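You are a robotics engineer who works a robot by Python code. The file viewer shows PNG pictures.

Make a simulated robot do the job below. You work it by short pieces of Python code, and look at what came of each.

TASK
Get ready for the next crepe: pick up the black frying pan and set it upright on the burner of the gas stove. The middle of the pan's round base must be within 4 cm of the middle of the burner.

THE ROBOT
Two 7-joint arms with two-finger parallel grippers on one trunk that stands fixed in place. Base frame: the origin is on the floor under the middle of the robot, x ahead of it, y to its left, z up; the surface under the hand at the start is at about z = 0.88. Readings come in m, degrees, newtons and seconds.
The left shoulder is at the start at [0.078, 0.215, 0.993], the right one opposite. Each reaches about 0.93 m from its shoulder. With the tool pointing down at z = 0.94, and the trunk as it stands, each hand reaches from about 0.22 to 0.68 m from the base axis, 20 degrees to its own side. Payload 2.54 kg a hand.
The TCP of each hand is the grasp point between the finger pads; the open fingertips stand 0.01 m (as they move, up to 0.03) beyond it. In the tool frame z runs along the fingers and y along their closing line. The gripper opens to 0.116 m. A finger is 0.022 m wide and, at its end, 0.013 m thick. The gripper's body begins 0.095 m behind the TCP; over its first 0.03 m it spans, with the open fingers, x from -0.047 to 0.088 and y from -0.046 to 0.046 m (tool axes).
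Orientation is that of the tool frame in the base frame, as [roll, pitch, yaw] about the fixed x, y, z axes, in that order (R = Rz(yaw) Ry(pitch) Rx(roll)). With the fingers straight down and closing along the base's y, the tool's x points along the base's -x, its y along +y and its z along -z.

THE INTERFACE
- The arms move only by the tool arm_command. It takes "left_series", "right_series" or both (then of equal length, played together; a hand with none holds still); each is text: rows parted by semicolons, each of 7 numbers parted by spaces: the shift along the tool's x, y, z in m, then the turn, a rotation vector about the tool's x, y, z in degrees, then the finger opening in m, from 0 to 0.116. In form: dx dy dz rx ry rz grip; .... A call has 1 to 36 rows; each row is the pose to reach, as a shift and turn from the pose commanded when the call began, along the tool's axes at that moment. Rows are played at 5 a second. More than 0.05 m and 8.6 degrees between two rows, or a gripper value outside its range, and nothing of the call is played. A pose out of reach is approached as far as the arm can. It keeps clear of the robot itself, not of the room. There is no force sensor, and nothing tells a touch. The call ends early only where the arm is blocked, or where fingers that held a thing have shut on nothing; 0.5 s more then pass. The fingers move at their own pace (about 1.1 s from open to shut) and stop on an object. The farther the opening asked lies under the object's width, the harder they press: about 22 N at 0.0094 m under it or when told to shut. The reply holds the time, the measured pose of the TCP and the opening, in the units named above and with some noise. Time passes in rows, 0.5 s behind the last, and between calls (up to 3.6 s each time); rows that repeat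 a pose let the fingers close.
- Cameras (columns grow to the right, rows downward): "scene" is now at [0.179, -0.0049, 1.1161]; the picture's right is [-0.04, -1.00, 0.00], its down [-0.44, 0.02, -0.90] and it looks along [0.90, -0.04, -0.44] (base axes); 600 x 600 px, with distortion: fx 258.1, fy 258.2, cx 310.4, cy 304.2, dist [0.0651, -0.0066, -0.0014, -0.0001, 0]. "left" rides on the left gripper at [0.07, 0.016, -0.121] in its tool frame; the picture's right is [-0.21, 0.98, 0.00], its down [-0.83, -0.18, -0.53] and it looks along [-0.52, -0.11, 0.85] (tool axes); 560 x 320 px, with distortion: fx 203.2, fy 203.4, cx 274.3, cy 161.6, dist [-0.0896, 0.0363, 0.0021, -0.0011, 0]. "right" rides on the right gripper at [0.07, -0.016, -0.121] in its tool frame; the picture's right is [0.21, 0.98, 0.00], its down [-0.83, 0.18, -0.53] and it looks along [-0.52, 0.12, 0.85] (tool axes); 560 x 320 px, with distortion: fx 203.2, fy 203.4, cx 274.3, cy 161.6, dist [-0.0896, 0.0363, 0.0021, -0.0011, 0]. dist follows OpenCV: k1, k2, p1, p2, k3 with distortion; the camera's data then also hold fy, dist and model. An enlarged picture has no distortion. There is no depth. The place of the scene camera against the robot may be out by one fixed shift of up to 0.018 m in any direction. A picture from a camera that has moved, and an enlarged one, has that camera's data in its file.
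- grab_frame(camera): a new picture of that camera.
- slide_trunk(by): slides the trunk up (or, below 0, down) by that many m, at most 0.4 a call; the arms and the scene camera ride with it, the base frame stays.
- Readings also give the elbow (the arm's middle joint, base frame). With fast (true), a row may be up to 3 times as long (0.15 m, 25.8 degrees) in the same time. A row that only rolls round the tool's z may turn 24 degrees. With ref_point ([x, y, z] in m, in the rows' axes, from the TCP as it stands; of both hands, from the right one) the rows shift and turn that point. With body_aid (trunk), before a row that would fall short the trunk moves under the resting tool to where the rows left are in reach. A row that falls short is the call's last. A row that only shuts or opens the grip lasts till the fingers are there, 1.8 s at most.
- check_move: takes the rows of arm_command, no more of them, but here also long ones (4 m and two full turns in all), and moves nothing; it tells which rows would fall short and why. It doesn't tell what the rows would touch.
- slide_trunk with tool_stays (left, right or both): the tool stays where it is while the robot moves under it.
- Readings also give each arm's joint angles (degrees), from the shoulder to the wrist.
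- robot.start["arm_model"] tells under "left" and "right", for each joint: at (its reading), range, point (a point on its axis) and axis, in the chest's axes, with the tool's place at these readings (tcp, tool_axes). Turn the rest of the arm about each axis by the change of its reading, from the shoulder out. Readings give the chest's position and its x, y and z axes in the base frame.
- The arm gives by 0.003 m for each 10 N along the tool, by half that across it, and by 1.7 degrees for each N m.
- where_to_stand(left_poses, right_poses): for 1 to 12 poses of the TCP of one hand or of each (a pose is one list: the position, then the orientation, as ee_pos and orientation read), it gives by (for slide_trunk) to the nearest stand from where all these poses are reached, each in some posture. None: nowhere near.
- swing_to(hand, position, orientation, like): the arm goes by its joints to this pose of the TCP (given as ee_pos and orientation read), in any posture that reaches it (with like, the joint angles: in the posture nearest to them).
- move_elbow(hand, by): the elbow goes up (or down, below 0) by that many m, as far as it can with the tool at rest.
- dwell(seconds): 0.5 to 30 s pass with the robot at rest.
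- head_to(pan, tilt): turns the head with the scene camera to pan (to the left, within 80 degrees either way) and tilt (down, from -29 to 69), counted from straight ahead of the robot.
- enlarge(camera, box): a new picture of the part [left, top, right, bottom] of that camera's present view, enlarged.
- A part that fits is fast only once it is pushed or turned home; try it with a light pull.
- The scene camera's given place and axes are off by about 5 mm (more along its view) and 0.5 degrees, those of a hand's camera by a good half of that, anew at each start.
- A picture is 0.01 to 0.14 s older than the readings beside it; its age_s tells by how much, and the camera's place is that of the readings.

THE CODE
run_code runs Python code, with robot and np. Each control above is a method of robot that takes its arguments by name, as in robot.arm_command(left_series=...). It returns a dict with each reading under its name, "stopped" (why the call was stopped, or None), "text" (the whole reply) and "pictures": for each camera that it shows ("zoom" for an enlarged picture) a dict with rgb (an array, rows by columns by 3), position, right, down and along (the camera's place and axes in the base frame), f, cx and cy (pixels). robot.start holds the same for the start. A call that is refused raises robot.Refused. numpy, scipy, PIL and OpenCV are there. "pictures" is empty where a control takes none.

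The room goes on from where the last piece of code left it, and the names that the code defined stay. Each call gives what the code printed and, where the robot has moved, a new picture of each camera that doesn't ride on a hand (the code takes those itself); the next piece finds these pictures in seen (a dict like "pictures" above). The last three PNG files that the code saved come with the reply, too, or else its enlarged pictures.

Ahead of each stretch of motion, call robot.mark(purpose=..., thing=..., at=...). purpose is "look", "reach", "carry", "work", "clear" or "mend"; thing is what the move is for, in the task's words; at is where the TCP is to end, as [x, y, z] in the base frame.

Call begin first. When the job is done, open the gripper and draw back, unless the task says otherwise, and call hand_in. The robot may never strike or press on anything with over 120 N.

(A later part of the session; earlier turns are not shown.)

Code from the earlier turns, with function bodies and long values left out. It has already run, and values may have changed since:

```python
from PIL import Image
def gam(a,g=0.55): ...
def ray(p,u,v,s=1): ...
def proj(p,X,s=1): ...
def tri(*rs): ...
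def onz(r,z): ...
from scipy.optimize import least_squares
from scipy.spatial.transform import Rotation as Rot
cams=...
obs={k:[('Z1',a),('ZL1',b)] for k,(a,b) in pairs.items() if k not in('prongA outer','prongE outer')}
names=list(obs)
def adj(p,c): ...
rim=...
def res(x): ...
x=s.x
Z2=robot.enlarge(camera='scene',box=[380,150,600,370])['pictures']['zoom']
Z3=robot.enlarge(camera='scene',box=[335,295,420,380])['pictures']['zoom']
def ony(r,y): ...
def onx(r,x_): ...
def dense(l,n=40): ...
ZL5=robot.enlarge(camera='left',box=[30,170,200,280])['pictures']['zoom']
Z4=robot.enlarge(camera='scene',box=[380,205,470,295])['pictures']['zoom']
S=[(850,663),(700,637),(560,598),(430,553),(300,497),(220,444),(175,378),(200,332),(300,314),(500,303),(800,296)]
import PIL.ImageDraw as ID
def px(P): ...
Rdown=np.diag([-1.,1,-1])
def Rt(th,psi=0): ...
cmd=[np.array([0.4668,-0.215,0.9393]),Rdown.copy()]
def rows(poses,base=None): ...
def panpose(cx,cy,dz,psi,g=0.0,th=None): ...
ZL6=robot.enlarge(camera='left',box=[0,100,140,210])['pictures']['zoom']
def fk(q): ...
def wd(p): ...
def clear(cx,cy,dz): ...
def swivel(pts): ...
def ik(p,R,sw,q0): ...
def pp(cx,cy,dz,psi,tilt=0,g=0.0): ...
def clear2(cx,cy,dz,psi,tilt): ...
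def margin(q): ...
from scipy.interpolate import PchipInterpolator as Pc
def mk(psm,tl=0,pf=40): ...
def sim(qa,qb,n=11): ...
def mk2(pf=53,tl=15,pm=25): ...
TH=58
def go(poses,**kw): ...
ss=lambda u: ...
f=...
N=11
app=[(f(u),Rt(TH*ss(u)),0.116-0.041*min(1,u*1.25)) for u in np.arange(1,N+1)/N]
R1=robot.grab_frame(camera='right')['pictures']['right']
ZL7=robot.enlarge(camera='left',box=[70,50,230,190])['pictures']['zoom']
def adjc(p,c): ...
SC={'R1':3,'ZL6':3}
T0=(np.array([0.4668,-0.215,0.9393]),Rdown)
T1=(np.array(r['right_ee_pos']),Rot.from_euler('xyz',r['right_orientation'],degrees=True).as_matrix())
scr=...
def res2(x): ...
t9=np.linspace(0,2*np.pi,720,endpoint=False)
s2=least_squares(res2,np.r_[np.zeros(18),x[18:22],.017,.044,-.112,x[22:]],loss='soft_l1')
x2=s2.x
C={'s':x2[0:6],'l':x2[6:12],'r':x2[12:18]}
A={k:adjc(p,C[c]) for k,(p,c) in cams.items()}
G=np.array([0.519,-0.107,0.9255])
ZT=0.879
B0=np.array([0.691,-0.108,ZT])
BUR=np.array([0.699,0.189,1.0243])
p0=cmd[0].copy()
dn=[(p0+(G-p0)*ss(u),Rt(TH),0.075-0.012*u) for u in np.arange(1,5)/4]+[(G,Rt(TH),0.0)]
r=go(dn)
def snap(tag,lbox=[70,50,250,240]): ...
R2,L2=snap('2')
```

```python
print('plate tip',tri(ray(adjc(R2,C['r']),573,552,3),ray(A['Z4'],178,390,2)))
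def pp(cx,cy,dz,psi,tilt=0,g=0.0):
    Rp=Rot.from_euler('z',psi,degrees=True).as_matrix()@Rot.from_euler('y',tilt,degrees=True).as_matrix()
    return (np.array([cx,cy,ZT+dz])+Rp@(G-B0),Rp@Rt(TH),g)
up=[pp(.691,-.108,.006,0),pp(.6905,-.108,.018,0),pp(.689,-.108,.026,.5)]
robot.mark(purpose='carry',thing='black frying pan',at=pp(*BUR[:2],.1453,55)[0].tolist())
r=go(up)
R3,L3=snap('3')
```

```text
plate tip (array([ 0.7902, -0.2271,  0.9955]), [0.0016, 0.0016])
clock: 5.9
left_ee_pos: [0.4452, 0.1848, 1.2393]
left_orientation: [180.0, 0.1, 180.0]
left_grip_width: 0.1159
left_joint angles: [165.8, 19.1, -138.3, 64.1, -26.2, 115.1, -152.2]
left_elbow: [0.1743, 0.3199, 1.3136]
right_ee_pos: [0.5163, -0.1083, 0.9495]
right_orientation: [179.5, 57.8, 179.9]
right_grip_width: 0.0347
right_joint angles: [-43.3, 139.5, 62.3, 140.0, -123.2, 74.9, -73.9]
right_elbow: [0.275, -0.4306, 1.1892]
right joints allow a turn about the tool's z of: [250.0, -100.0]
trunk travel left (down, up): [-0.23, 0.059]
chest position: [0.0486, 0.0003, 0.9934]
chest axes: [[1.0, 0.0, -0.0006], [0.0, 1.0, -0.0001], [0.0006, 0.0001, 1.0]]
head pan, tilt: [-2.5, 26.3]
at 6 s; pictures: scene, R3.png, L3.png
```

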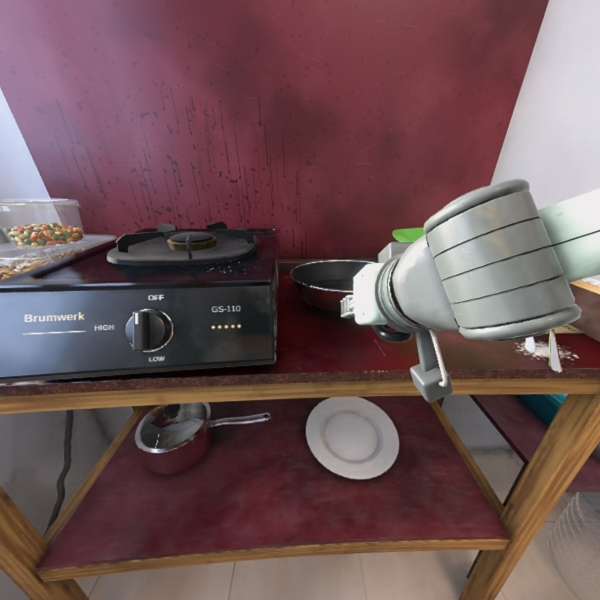

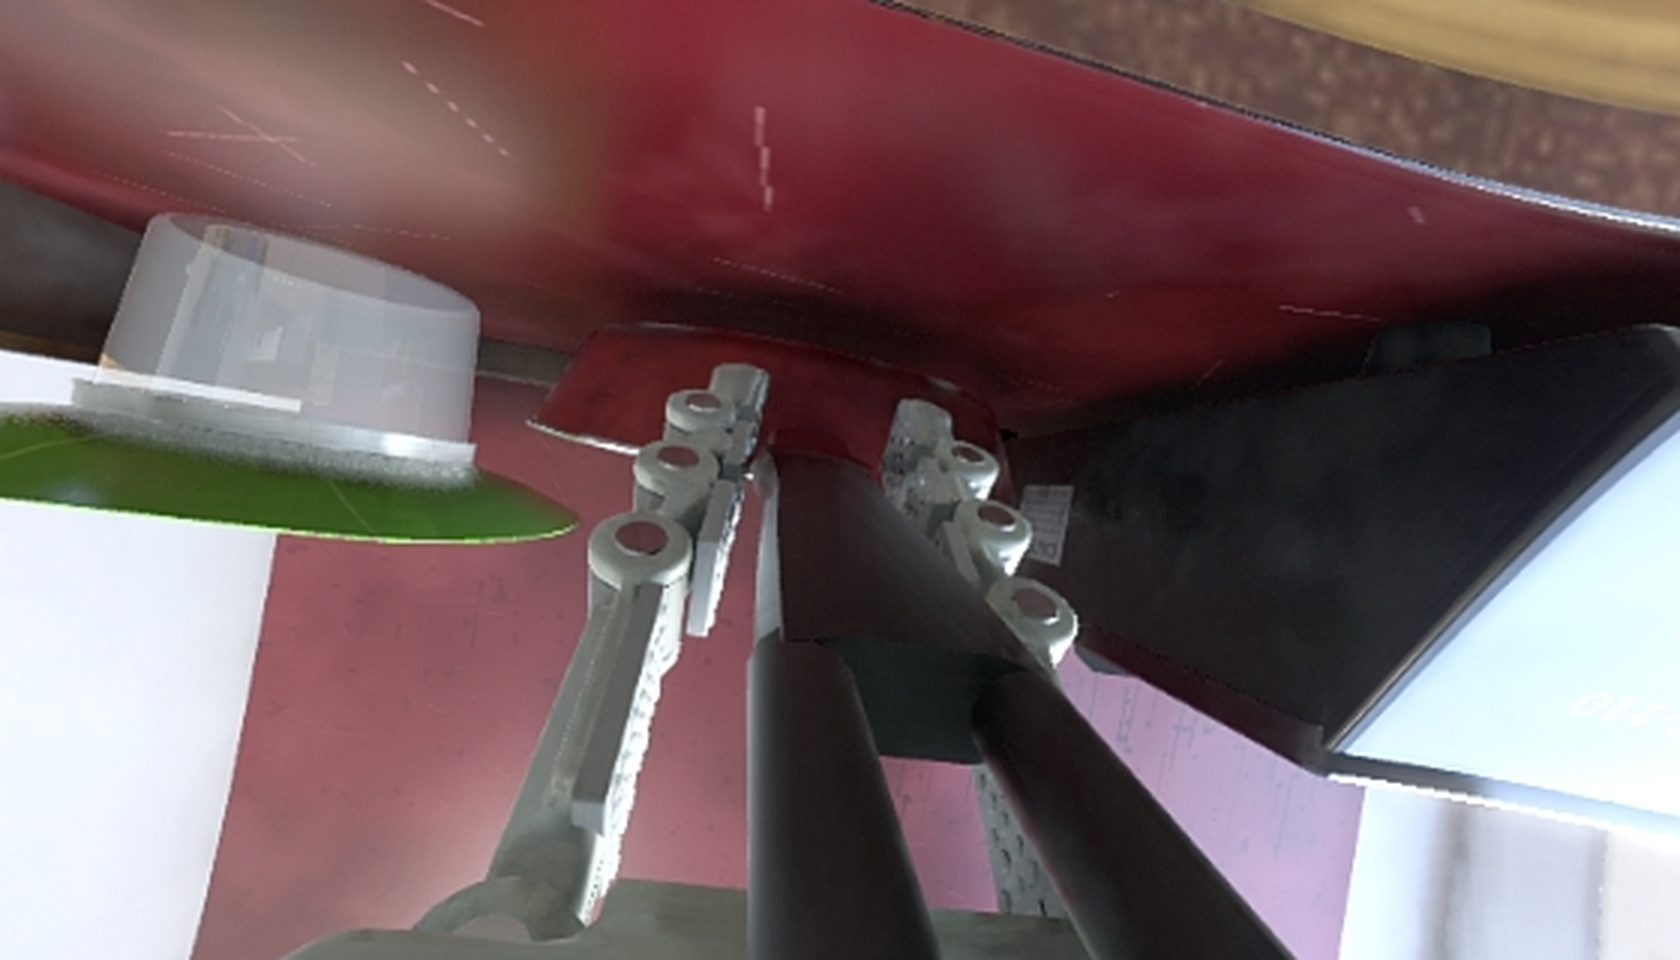

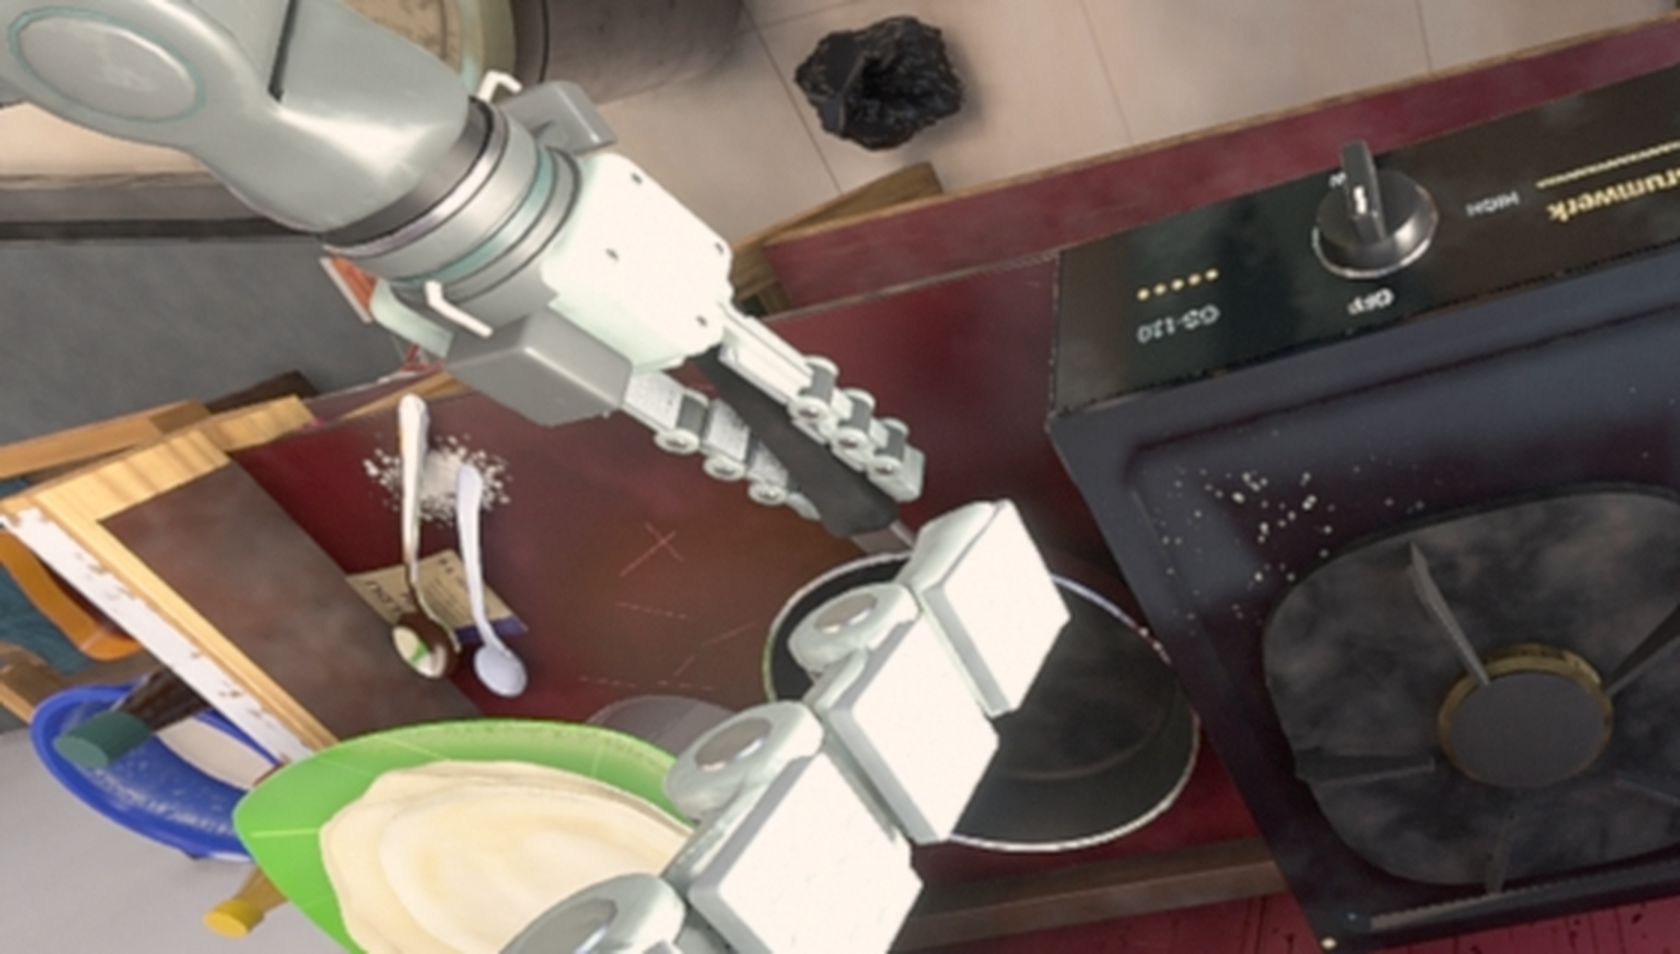

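```python
Z5=robot.enlarge(camera='scene',box=[275,235,425,385])['pictures']['zoom']
Image.fromarray(gam(Z5['rgb'],.7)).resize((1200,1200),Image.LANCZOS).save('Z5.png')
T2=(np.array([0.5195,-0.1071,0.9256]),Rot.from_euler('xyz',[-179.8,58.2,-179.9],degrees=True).as_matrix())
def Tm(r): return (np.array(r['right_ee_pos']),Rot.from_euler('xyz',r['right_orientation'],degrees=True).as_matrix())
T3=Tm(r)
a2=adjc(R2,C['r']);a3=adjc(R3,C['r'])
P=[onx(ray(a2,*uv,3),0.441) for uv in [(792,568),(915,698),(990,703)]]+[onx(ray(a2,528,437,3),0.657)]
def inhand(img,T,uvs):
    aa=adjc(img,C['r'])
    def f(v):
        o=[]
        for X,uv in zip(P,uvs):
            Xt=Rot.from_euler('y',v[0],degrees=True).as_matrix()@(T2[1].T@(X-T2[0]))+[v[1],0,v[2]]
            o+=list(proj(aa,T[0]+T[1]@Xt,3)[0]-uv)
        return o+[v[2]*1000]
    s=least_squares(f,[0,0,0]);return s.x,s.cost
print(inhand(R3,T3,[(783,640),(877,757),(978,765),(526,423)]))
```

```text
(array([ 3.4597, -0.0017, -0.0024]), np.float64(262.5203904806527))
at 6 s; pictures: Z5.png
```

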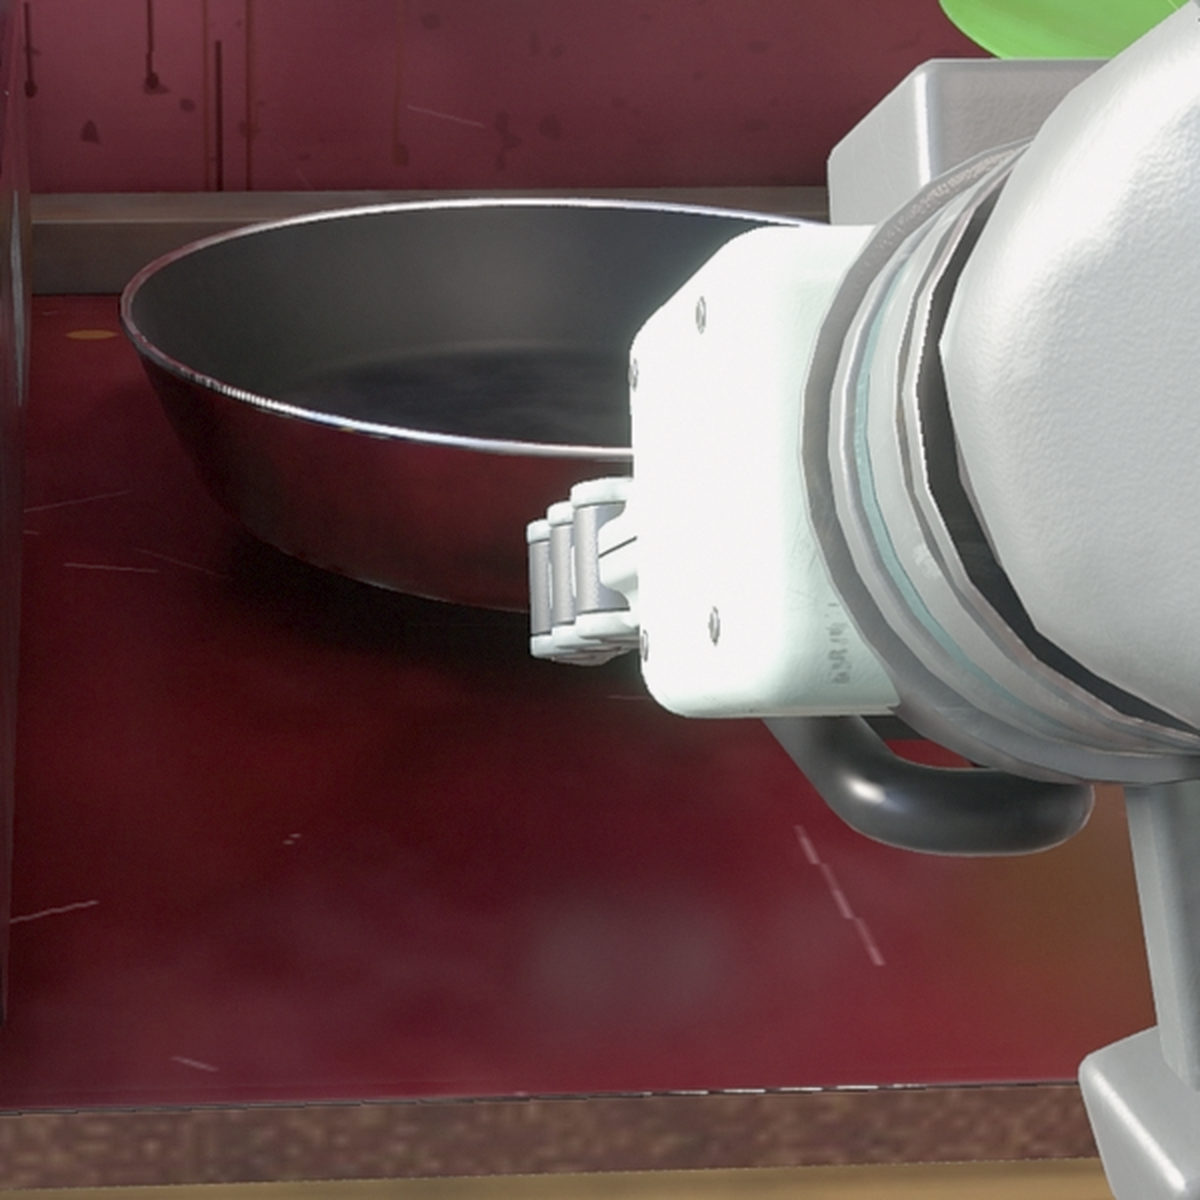

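```python
RR=0.1161
def rimpts(v):
    Rp=Rot.from_euler('xy',v[3:5],degrees=True).as_matrix()
    return np.c_[RR*np.cos(t9),RR*np.sin(t9),0*t9]@Rp.T+v[:3],Rp
def fitrim(views,v0):
    def f(v):
        Q,_=rimpts(v);o=[]
        for cam,sc,l in views:
            U=proj(cam,Q,sc)
            for uv in l:
                i=np.argmin(np.linalg.norm(U-uv,axis=1));d=U[(i+1)%len(U)]-U[i-1];d/=np.linalg.norm(d);e=uv-U[i];o.append(d[0]*e[1]-d[1]*e[0])
        return o
    s=least_squares(f,v0,x_scale=[.01,.01,.01,1,1]);v=s.x;Rp=rimpts(v)[1]
    bc=v[:3]-Rp[:,2]*0.0473
    low=(np.c_[.093*np.cos(t9),.093*np.sin(t9),0*t9]@Rp.T+bc)[:,2].min()
    print('rim',v,'rms',np.sqrt(np.mean(s.fun**2)).round(2),'base centre',bc,'lowest',round(low,4));return v,bc,Rp
v3,bc3,Rp3=fitrim([(adjc(Z5,C['s']),2,[(125,310),(180,252),(300,218),(500,202),(700,210),(800,222),(200,380),(300,412),(450,443),(610,455)]),
 (adjc(L3,C['l']),3,[(767,660),(800,590),(880,556),(1070,581),(1140,628),(1196,730),(1160,805),(1100,841),(1040,850),(970,841)])],[.685,-.108,.94,0,4])
le=T2[1].T@(np.array([.397,-.1065,.9447])-T2[0]);print('loop end in tool before',le,'now',Rot.from_euler('y',4,degrees=True).as_matrix()@le+[-.0017,0,0])
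print(T3[1].T@(ony(ray(adjc(Z5,C['s']),985,812,2),-0.1078)-T3[0]))
```

```text
rim [ 0.6875 -0.1089  0.9412  0.3239  4.0589] rms 1.3 base centre [ 0.6842 -0.1086  0.894 ] lowest 0.8874
loop end in tool before [ 0.0483  0.0004 -0.1142] now [ 0.0385  0.0004 -0.1173]
[ 0.0383  0.0012 -0.105 ]
at 6 s; pictures: none, as the robot has not moved
```

```python
HP=Rp3.T@(cmd[0]-bc3);HR=Rp3.T@cmd[1]
def RP(psi,tilt): return Rot.from_euler('z',psi,degrees=True).as_matrix()@Rot.from_euler('y',tilt,degrees=True).as_matrix()
def pp(cx,cy,dz,psi,tilt=0,g=0.0):
    Rp=RP(psi,tilt);return (np.array([cx,cy,ZT+dz])+Rp@HP,Rp@HR,g)
def cl(k): return clear2(k[0]-.003,k[1]-.0015,*k[2:])
key=np.array([(bc3[0],bc3[1],bc3[2]-ZT,0,4.06),(.675,-.108,.026,3,6.5),(.635,-.109,.039,13,13),(.585,-.111,.046,21,16.5),(.54,-.116,.062,26,18),(.52,-.119,.10,28,17.5),(.523,-.114,.15,29,14),(.555,-.06,.188,33,7),(.625,.065,.192,44,1.5),(.685,.167,.182,51,0),(.699,.189,.172,52,0)])
tk=np.array([0,2,5,8,11,14,17,20.5,25,29,32])
F=Pc(tk,key);ks=F(np.arange(1,33));car=[pp(*k) for k in ks]
prev=(cmd[0],cmd[1])
for k,p in zip(ks,car):
    print(k.round(3),cl(k),round(wd(p),3),'step',round(np.linalg.norm(p[0]-prev[0]),3),round(Rot.from_matrix(prev[1].T@p[1]).magnitude()*57.3,1),'wrist',(p[0]-.235*p[1][:,2]).round(2));prev=p
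print(robot.check_move(right_series=rows(car+[pp(.699,.189,.14,52),pp(.699,.2,.14,52)]))['text'])
```

```text
[ 0.681 -0.108  0.021  1.187  5.107] [0.039 0.024 0.061 0.012] 0.276 step 0.009 1.6 wrist [ 0.32 -0.12  1.09]
[ 0.675 -0.108  0.026  3.     6.5  ] [0.033 0.024 0.061 0.015] 0.277 step 0.011 2.3 wrist [ 0.32 -0.13  1.1 ]
[ 0.665 -0.108  0.031  5.831  8.529] [0.026 0.023 0.062 0.017] 0.279 step 0.015 3.5 wrist [ 0.32 -0.14  1.12]
[ 0.65  -0.109  0.035  9.539 10.981] [0.02  0.022 0.063 0.017] 0.282 step 0.018 4.4 wrist [ 0.31 -0.17  1.14]
[ 0.635 -0.109  0.039 13.    13.   ] [0.016 0.021 0.064 0.018] 0.284 step 0.017 4.0 wrist [ 0.31 -0.18  1.15]
[ 0.619 -0.11   0.041 15.935 14.426] [0.015 0.02  0.068 0.018] 0.285 step 0.016 3.3 wrist [ 0.3  -0.2   1.17]
[ 0.602 -0.11   0.043 18.673 15.619] [0.015 0.019 0.072 0.018] 0.284 step 0.016 3.0 wrist [ 0.3  -0.21  1.17]
[ 0.585 -0.111  0.046 21.    16.5  ] [0.016 0.018 0.077 0.019] 0.282 step 0.015 2.5 wrist [ 0.29 -0.23  1.18]
[ 0.568 -0.112  0.05  22.996 17.2  ] [0.017 0.018 0.084 0.022] 0.281 step 0.016 2.1 wrist [ 0.28 -0.24  1.19]
[ 0.552 -0.114  0.055 24.736 17.767] [0.019 0.019 0.092 0.026] 0.282 step 0.016 1.8 wrist [ 0.27 -0.25  1.2 ]
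[ 0.54  -0.116  0.062 26.    18.   ] [0.022 0.02  0.099 0.033] 0.283 step 0.014 1.3 wrist [ 0.26 -0.25  1.21]
[ 0.531 -0.117  0.072 26.843 17.935] [0.024 0.02  0.104 0.043] 0.286 step 0.013 0.8 wrist [ 0.25 -0.26  1.22]
[ 0.523 -0.118  0.085 27.496 17.759] [0.028 0.021 0.109 0.056] 0.293 step 0.015 0.7 wrist [ 0.25 -0.26  1.23]
[ 0.52  -0.119  0.1   28.    17.5  ] [0.034 0.024 0.111 0.071] 0.303 step 0.014 0.6 wrist [ 0.24 -0.27  1.24]
[ 0.52  -0.118  0.116 28.344 16.788] [0.042 0.032 0.11  0.089] 0.313 step 0.015 0.8 wrist [ 0.24 -0.27  1.25]
[ 0.521 -0.117  0.134 28.613 15.493] [0.052 0.041 0.109 0.109] 0.32 step 0.015 1.3 wrist [ 0.24 -0.27  1.26]
[ 0.523 -0.114  0.15  29.    14.   ] [0.06  0.048 0.109 0.127] 0.325 step 0.012 1.5 wrist [ 0.24 -0.27  1.27]
[ 0.528 -0.106  0.164 29.74  12.178] [0.07  0.05  0.107 0.144] 0.328 step 0.011 2.0 wrist [ 0.24 -0.27  1.27]
[ 0.537 -0.09   0.177 30.861  9.968] [0.085 0.052 0.1   0.161] 0.33 step 0.016 2.5 wrist [ 0.24 -0.27  1.27]
[ 0.549 -0.07   0.186 32.246  7.861] [0.101 0.057 0.088 0.173] 0.33 step 0.019 2.5 wrist [ 0.25 -0.26  1.27]
[ 0.561 -0.049  0.189 33.883  6.234] [0.114 0.06  0.069 0.178] 0.33 step 0.021 2.3 wrist [ 0.26 -0.25  1.26]
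[ 0.576 -0.023  0.19  36.197  4.742] [0.13  0.063 0.049 0.182] 0.333 step 0.026 2.8 wrist [ 0.28 -0.24  1.26]
[ 0.592  0.006  0.191 38.916  3.387] [0.15  0.067 0.041 0.186] 0.342 step 0.03 3.0 wrist [ 0.31 -0.23  1.25]
[ 0.609  0.037  0.192 41.647  2.273] [0.174 0.069 0.043 0.188] 0.355 step 0.032 3.0 wrist [ 0.33 -0.21  1.24]
[ 0.625  0.065  0.192 44.     1.5  ] [0.197 0.071 0.045 0.19 ] 0.37 step 0.031 2.5 wrist [ 0.36 -0.2   1.24]
[ 0.642  0.094  0.191 46.136  0.946] [0.22  0.07  0.044 0.189] 0.388 step 0.032 2.2 wrist [ 0.38 -0.18  1.23]
[ 0.659  0.124  0.188 48.245  0.466] [0.244 0.069 0.043 0.188] 0.408 step 0.034 2.2 wrist [ 0.41 -0.16  1.23]
[ 0.675  0.15   0.185 49.982  0.128] [0.265 0.066 0.04  0.185] 0.427 step 0.03 1.8 wrist [ 0.43 -0.14  1.22]
[ 0.685  0.167  0.182 51.     0.   ] [0.279 0.063 0.037 0.182] 0.441 step 0.02 1.0 wrist [ 0.45 -0.13  1.22]
[ 0.692  0.178  0.179 51.5    0.   ] [0.288 0.06  0.034 0.179] 0.449 step 0.013 0.5 wrist [ 0.46 -0.12  1.21]
[ 0.697  0.186  0.176 51.861  0.   ] [0.295 0.057 0.031 0.176] 0.454 step 0.01 0.4 wrist [ 0.46 -0.11  1.21]
[ 0.699  0.189  0.172 52.     0.   ] [0.296 0.053 0.027 0.172] 0.456 step 0.005 0.1 wrist [ 0.47 -0.11  1.21]
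every row is in reach
at 6 s; pictures: scene
```

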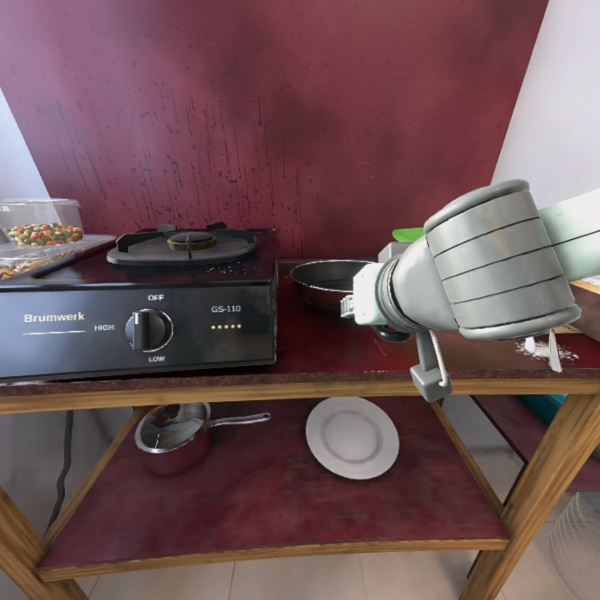

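```python
key2=key.copy()
key2[1:8,3]=[4,16,25,29,30,30.5,34];key2[1:7,4]=[6,11,14.5,16,16,13];key2[2:5,2]=[.036,.043,.06]
ks2=Pc(tk,key2)(np.arange(1,33));car2=[pp(*k) for k in ks2]
c=robot.check_move(right_series=rows(car2+[pp(.699,.189,.14,52),pp(.699,.2,.14,52)]))['text']
print(c,np.min([cl(k) for k in ks2[1:]],0),min(wd(p) for p in car2))
use=car2 if 'every row' in c and min(wd(p) for p in car2)>0.265 else car
robot.mark(purpose='carry',thing='black frying pan',at=pp(*BUR[:2],.1453,52)[0].tolist())
r=go(use)
R4,L4=snap('4',[190,120,390,270])
Z6=robot.enlarge(camera='scene',box=[95,150,295,300])['pictures']['zoom']
Image.fromarray(gam(Z6['rgb'],.8)).resize((1200,1200),Image.LANCZOS).save('Z6.png')
```

```text
every row is in reach [0.017 0.018 0.027 0.016] 0.27029993419621157
clock: 13.5
left_ee_pos: [0.4452, 0.185, 1.2394]
left_orientation: [180.0, 0.1, 180.0]
left_grip_width: 0.1159
left_joint angles: [165.7, 19.1, -138.2, 64.1, -26.3, 115.1, -152.1]
left_elbow: [0.1743, 0.3199, 1.3136]
right_ee_pos: [0.5936, 0.0539, 1.1]
right_orientation: [-179.1, 61.8, -126.7]
right_grip_width: 0.0347
right_joint angles: [-47.4, 144.0, 73.0, 104.0, -74.2, 31.6, -158.8]
right_elbow: [0.2989, -0.4048, 1.1892]
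right joints allow a turn about the tool's z of: [340.0, -10.0]
trunk travel left (down, up): [-0.23, 0.059]
chest position: [0.0486, 0.0004, 0.9934]
chest axes: [[1.0, 0.0, -0.0006], [0.0, 1.0, -0.0002], [0.0006, 0.0002, 1.0]]
head pan, tilt: [-2.5, 26.3]
at 14 s; pictures: scene, R4.png, L4.png, Z6.png
```

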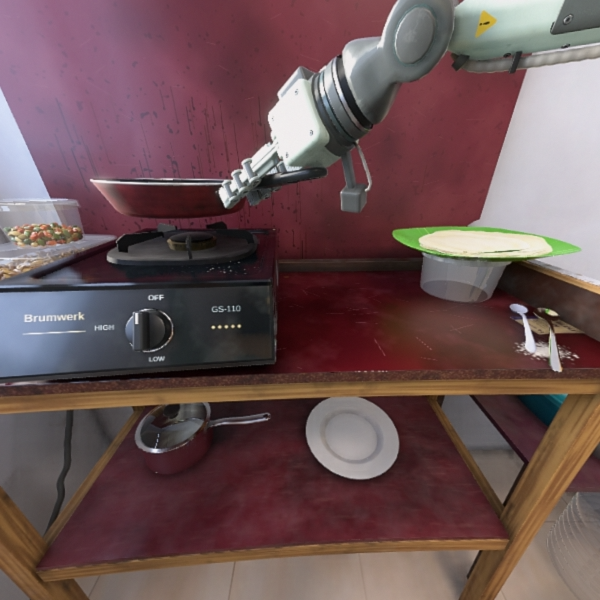

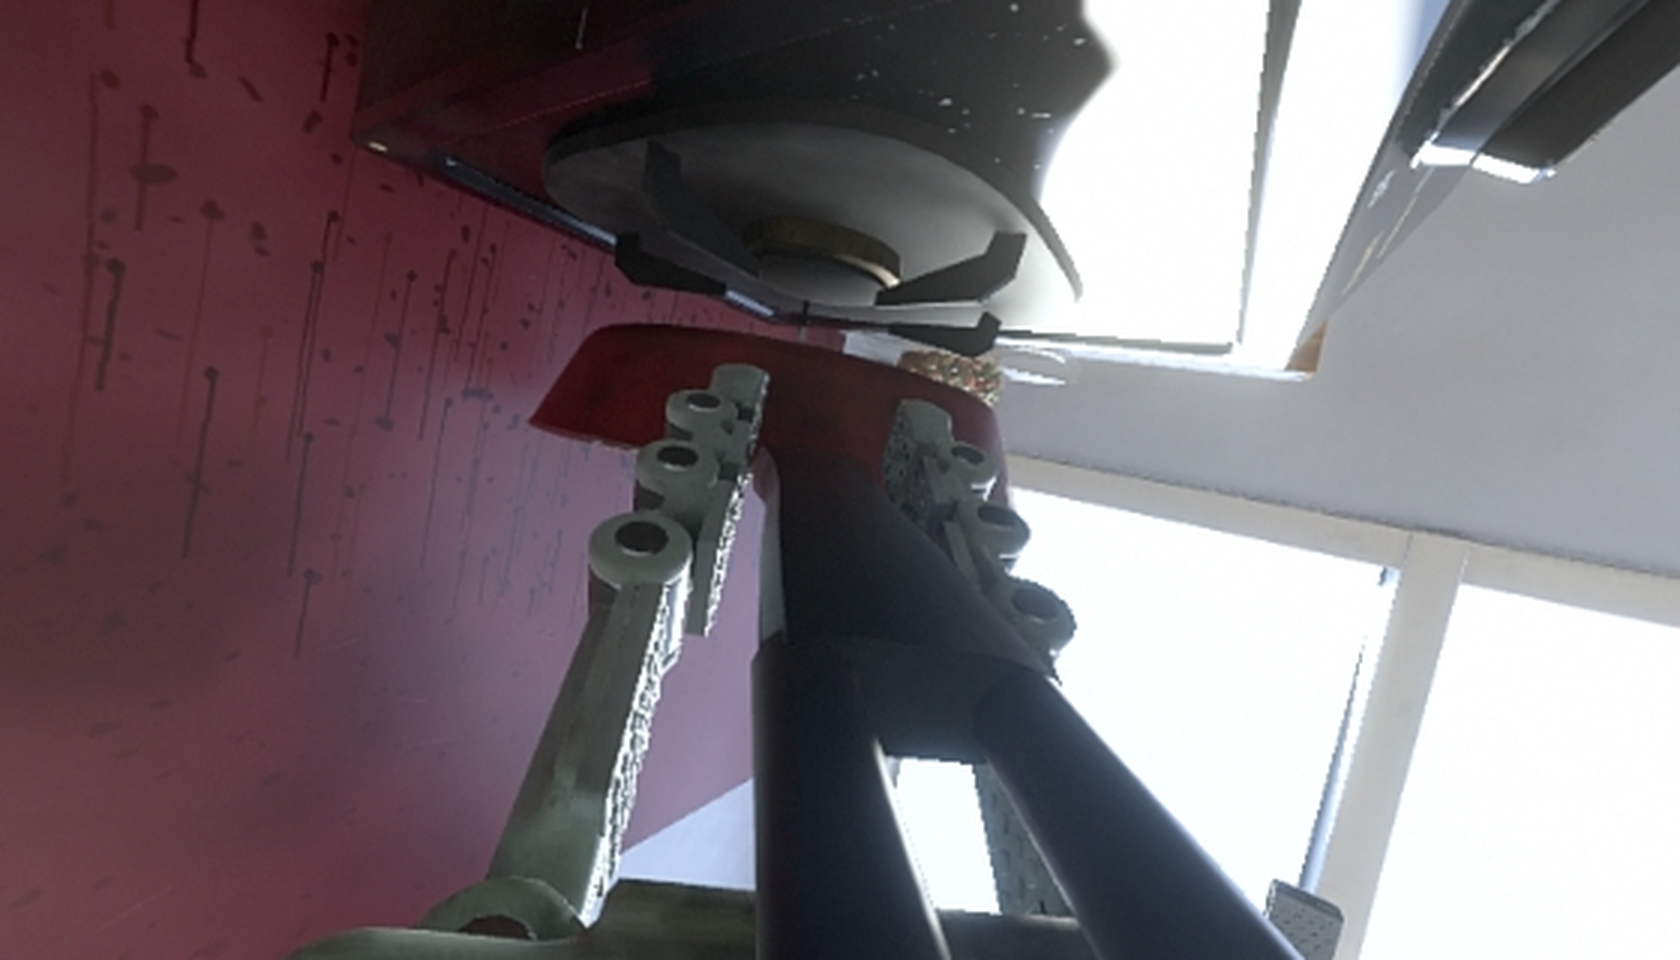

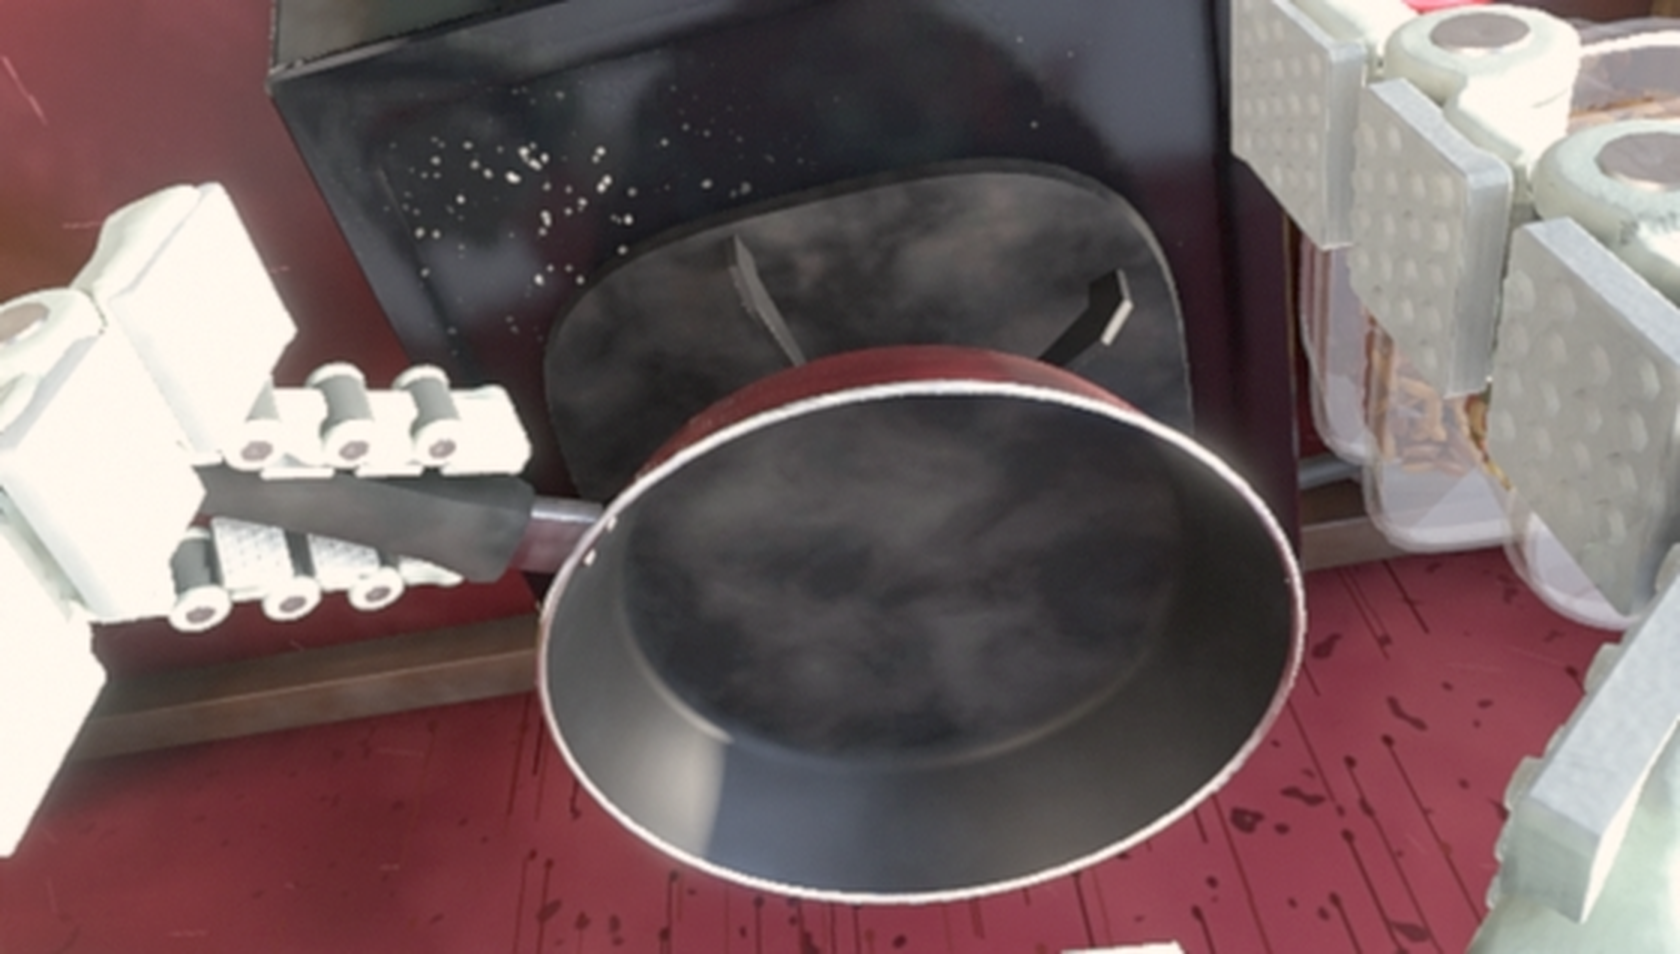

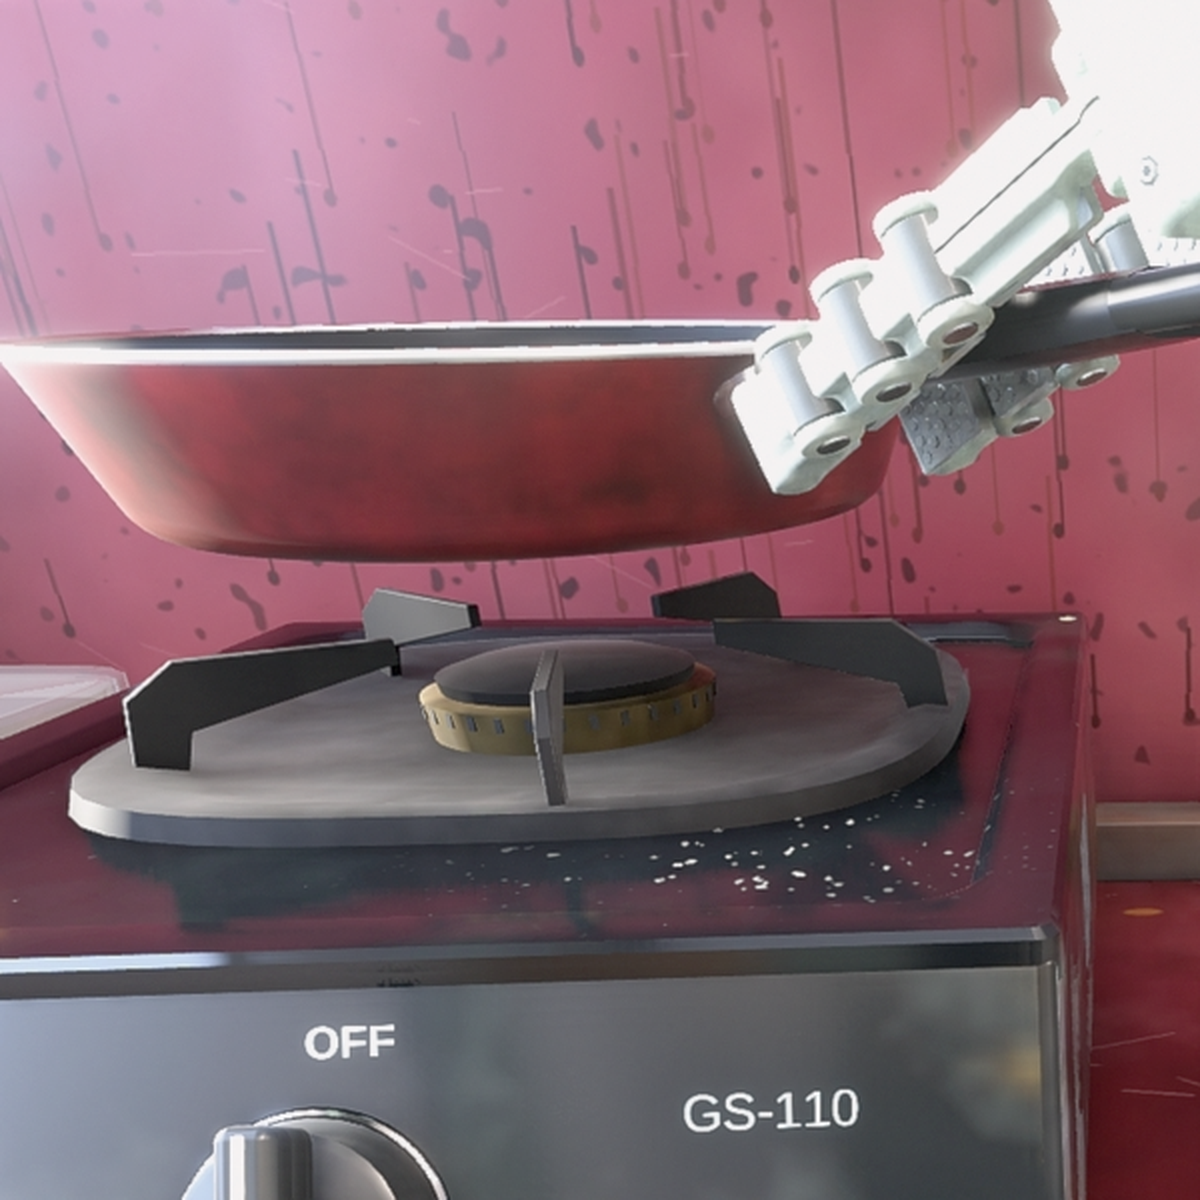

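```python
v4,bc4,Rp4=fitrim([(adjc(Z6,C['s']),2,[(150,357),(400,355),(650,350),(300,329),(500,325),(700,324)]),
 (adjc(L4,C['l']),3,[(543,660),(575,560),(660,472),(800,405),(950,386),(1100,407),(1230,476),(1300,610),(1265,730),(1150,833),(1000,890),(870,899),(720,872),(600,795)])],[.699,.189,1.098,0,0])
print('offset',bc4-BUR)
```

```text
rim [ 0.7081  0.189   1.0984 -0.4237 -1.4688] rms 8.16 base centre [0.7093 0.1887 1.0511] lowest 1.0486
offset [ 0.0103 -0.0003  0.0268]
at 14 s; pictures: none, as the robot has not moved
```

```python
lp=[(543,660),(575,560),(660,472),(800,405),(950,386),(1100,407),(1230,476),(1300,610),(1265,730),(1150,833),(1000,890),(870,899),(720,872),(600,795)]
v5,bc5,Rp5=fitrim([(adjc(L4,C['l']),3,lp)],[.699,.189,1.098,0,0])
T4=Tm(r);print('by arm',T4[0]+T4[1]@(T3[1].T@(bc3-T3[0])),(T4[1]@T3[1].T@Rp3)[:,2],'cmd',cmd[0],Rot.from_matrix(T4[1]@cmd[1].T).as_rotvec(degrees=True))
XP=x2[25:].reshape(-1,3)[:10]
for nm,cam,sc in (('Z6',adjc(Z6,C['s']),2),('L4',adjc(L4,C['l']),3)):
    im=Image.open(nm+'.png').convert('RGB');d=ID.Draw(im)
    for v,col in ((v5,'lime'),(np.array([.699,.189,1.098,0,0]),'blue')):
        d.line([tuple(map(float,u)) for u in proj(cam,rimpts(v)[0],sc)],fill=col,width=2)
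    for u,w in proj(cam,XP,sc): d.ellipse([u-4,w-4,u+4,w+4],fill='yellow')
    im.save(nm+'o.png')
```

```text
rim [ 0.7029  0.1888  1.1037  0.2015 -0.8235] rms 0.73 base centre [0.7036 0.189  1.0564] lowest 1.055
by arm [0.6994 0.1887 1.0563] [-0.0042  0.0044  1.    ] cmd [0.5935 0.0546 1.0965] [-0.2409  0.1016  0.0063]
at 14 s; pictures: Z6o.png, L4o.png
```

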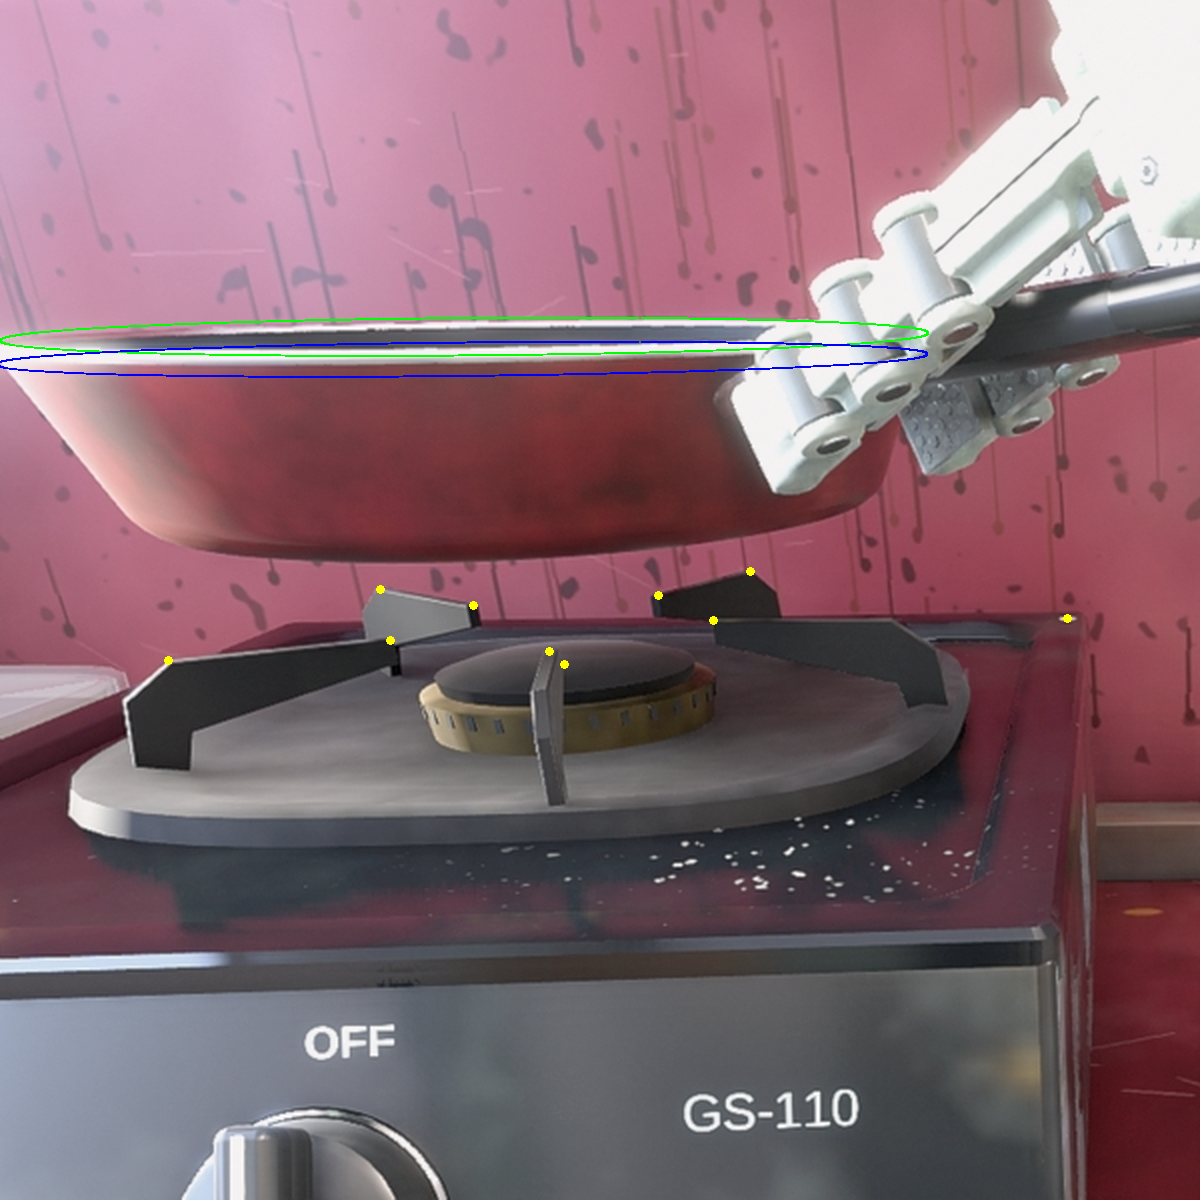

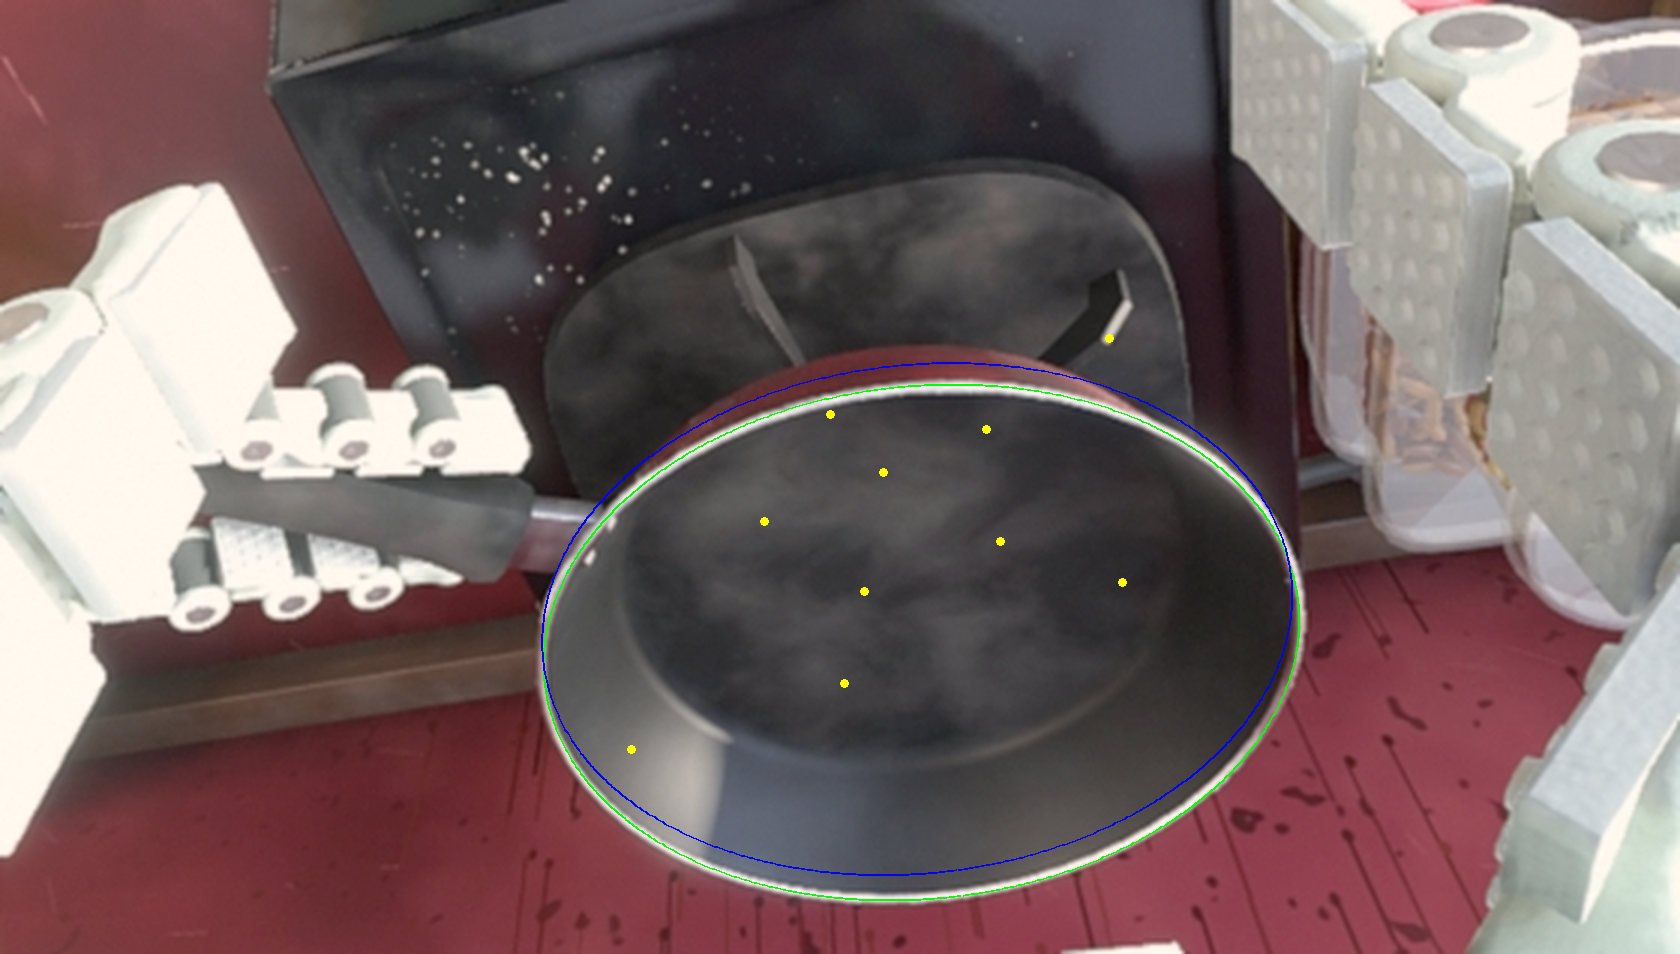

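```python
p0=cmd[0].copy();p1=p0+[-0.003,0,-0.034]
robot.mark(purpose='carry',thing='black frying pan',at=p1.tolist())
r=go([(p0+(p1-p0)*u,cmd[1],0.0) for u in (.18,.5,.78,.93,1)])
R5,L5=snap('5',[190,120,390,270])
Z7=robot.enlarge(camera='scene',box=[85,150,295,300])['pictures']['zoom']
Image.fromarray(gam(Z7['rgb'],.8)).resize((1200,1200),Image.LANCZOS).save('Z7.png')
```

```text
clock: 14.9
left_ee_pos: [0.4446, 0.1844, 1.2397]
left_orientation: [180.0, 0.1, 180.0]
left_grip_width: 0.1159
left_joint angles: [165.7, 19.1, -138.2, 64.1, -26.3, 115.1, -152.1]
left_elbow: [0.1743, 0.3197, 1.3135]
right_ee_pos: [0.5925, 0.0539, 1.0685]
right_orientation: [179.9, 63.1, -127.5]
right_grip_width: 0.0347
right_joint angles: [-48.7, 142.9, 70.0, 107.9, -81.2, 26.5, -153.1]
right_elbow: [0.3039, -0.4135, 1.1814]
right joints allow a turn about the tool's z of: [330.0, -20.0]
trunk travel left (down, up): [-0.23, 0.059]
chest position: [0.0481, 0.0001, 0.9932]
chest axes: [[1.0, 0.0, 0.0001], [0.0, 1.0, 0.0003], [-0.0001, -0.0003, 1.0]]
head pan, tilt: [-2.5, 26.3]
at 15 s; pictures: scene, R5.png, L5.png, Z7.png
```

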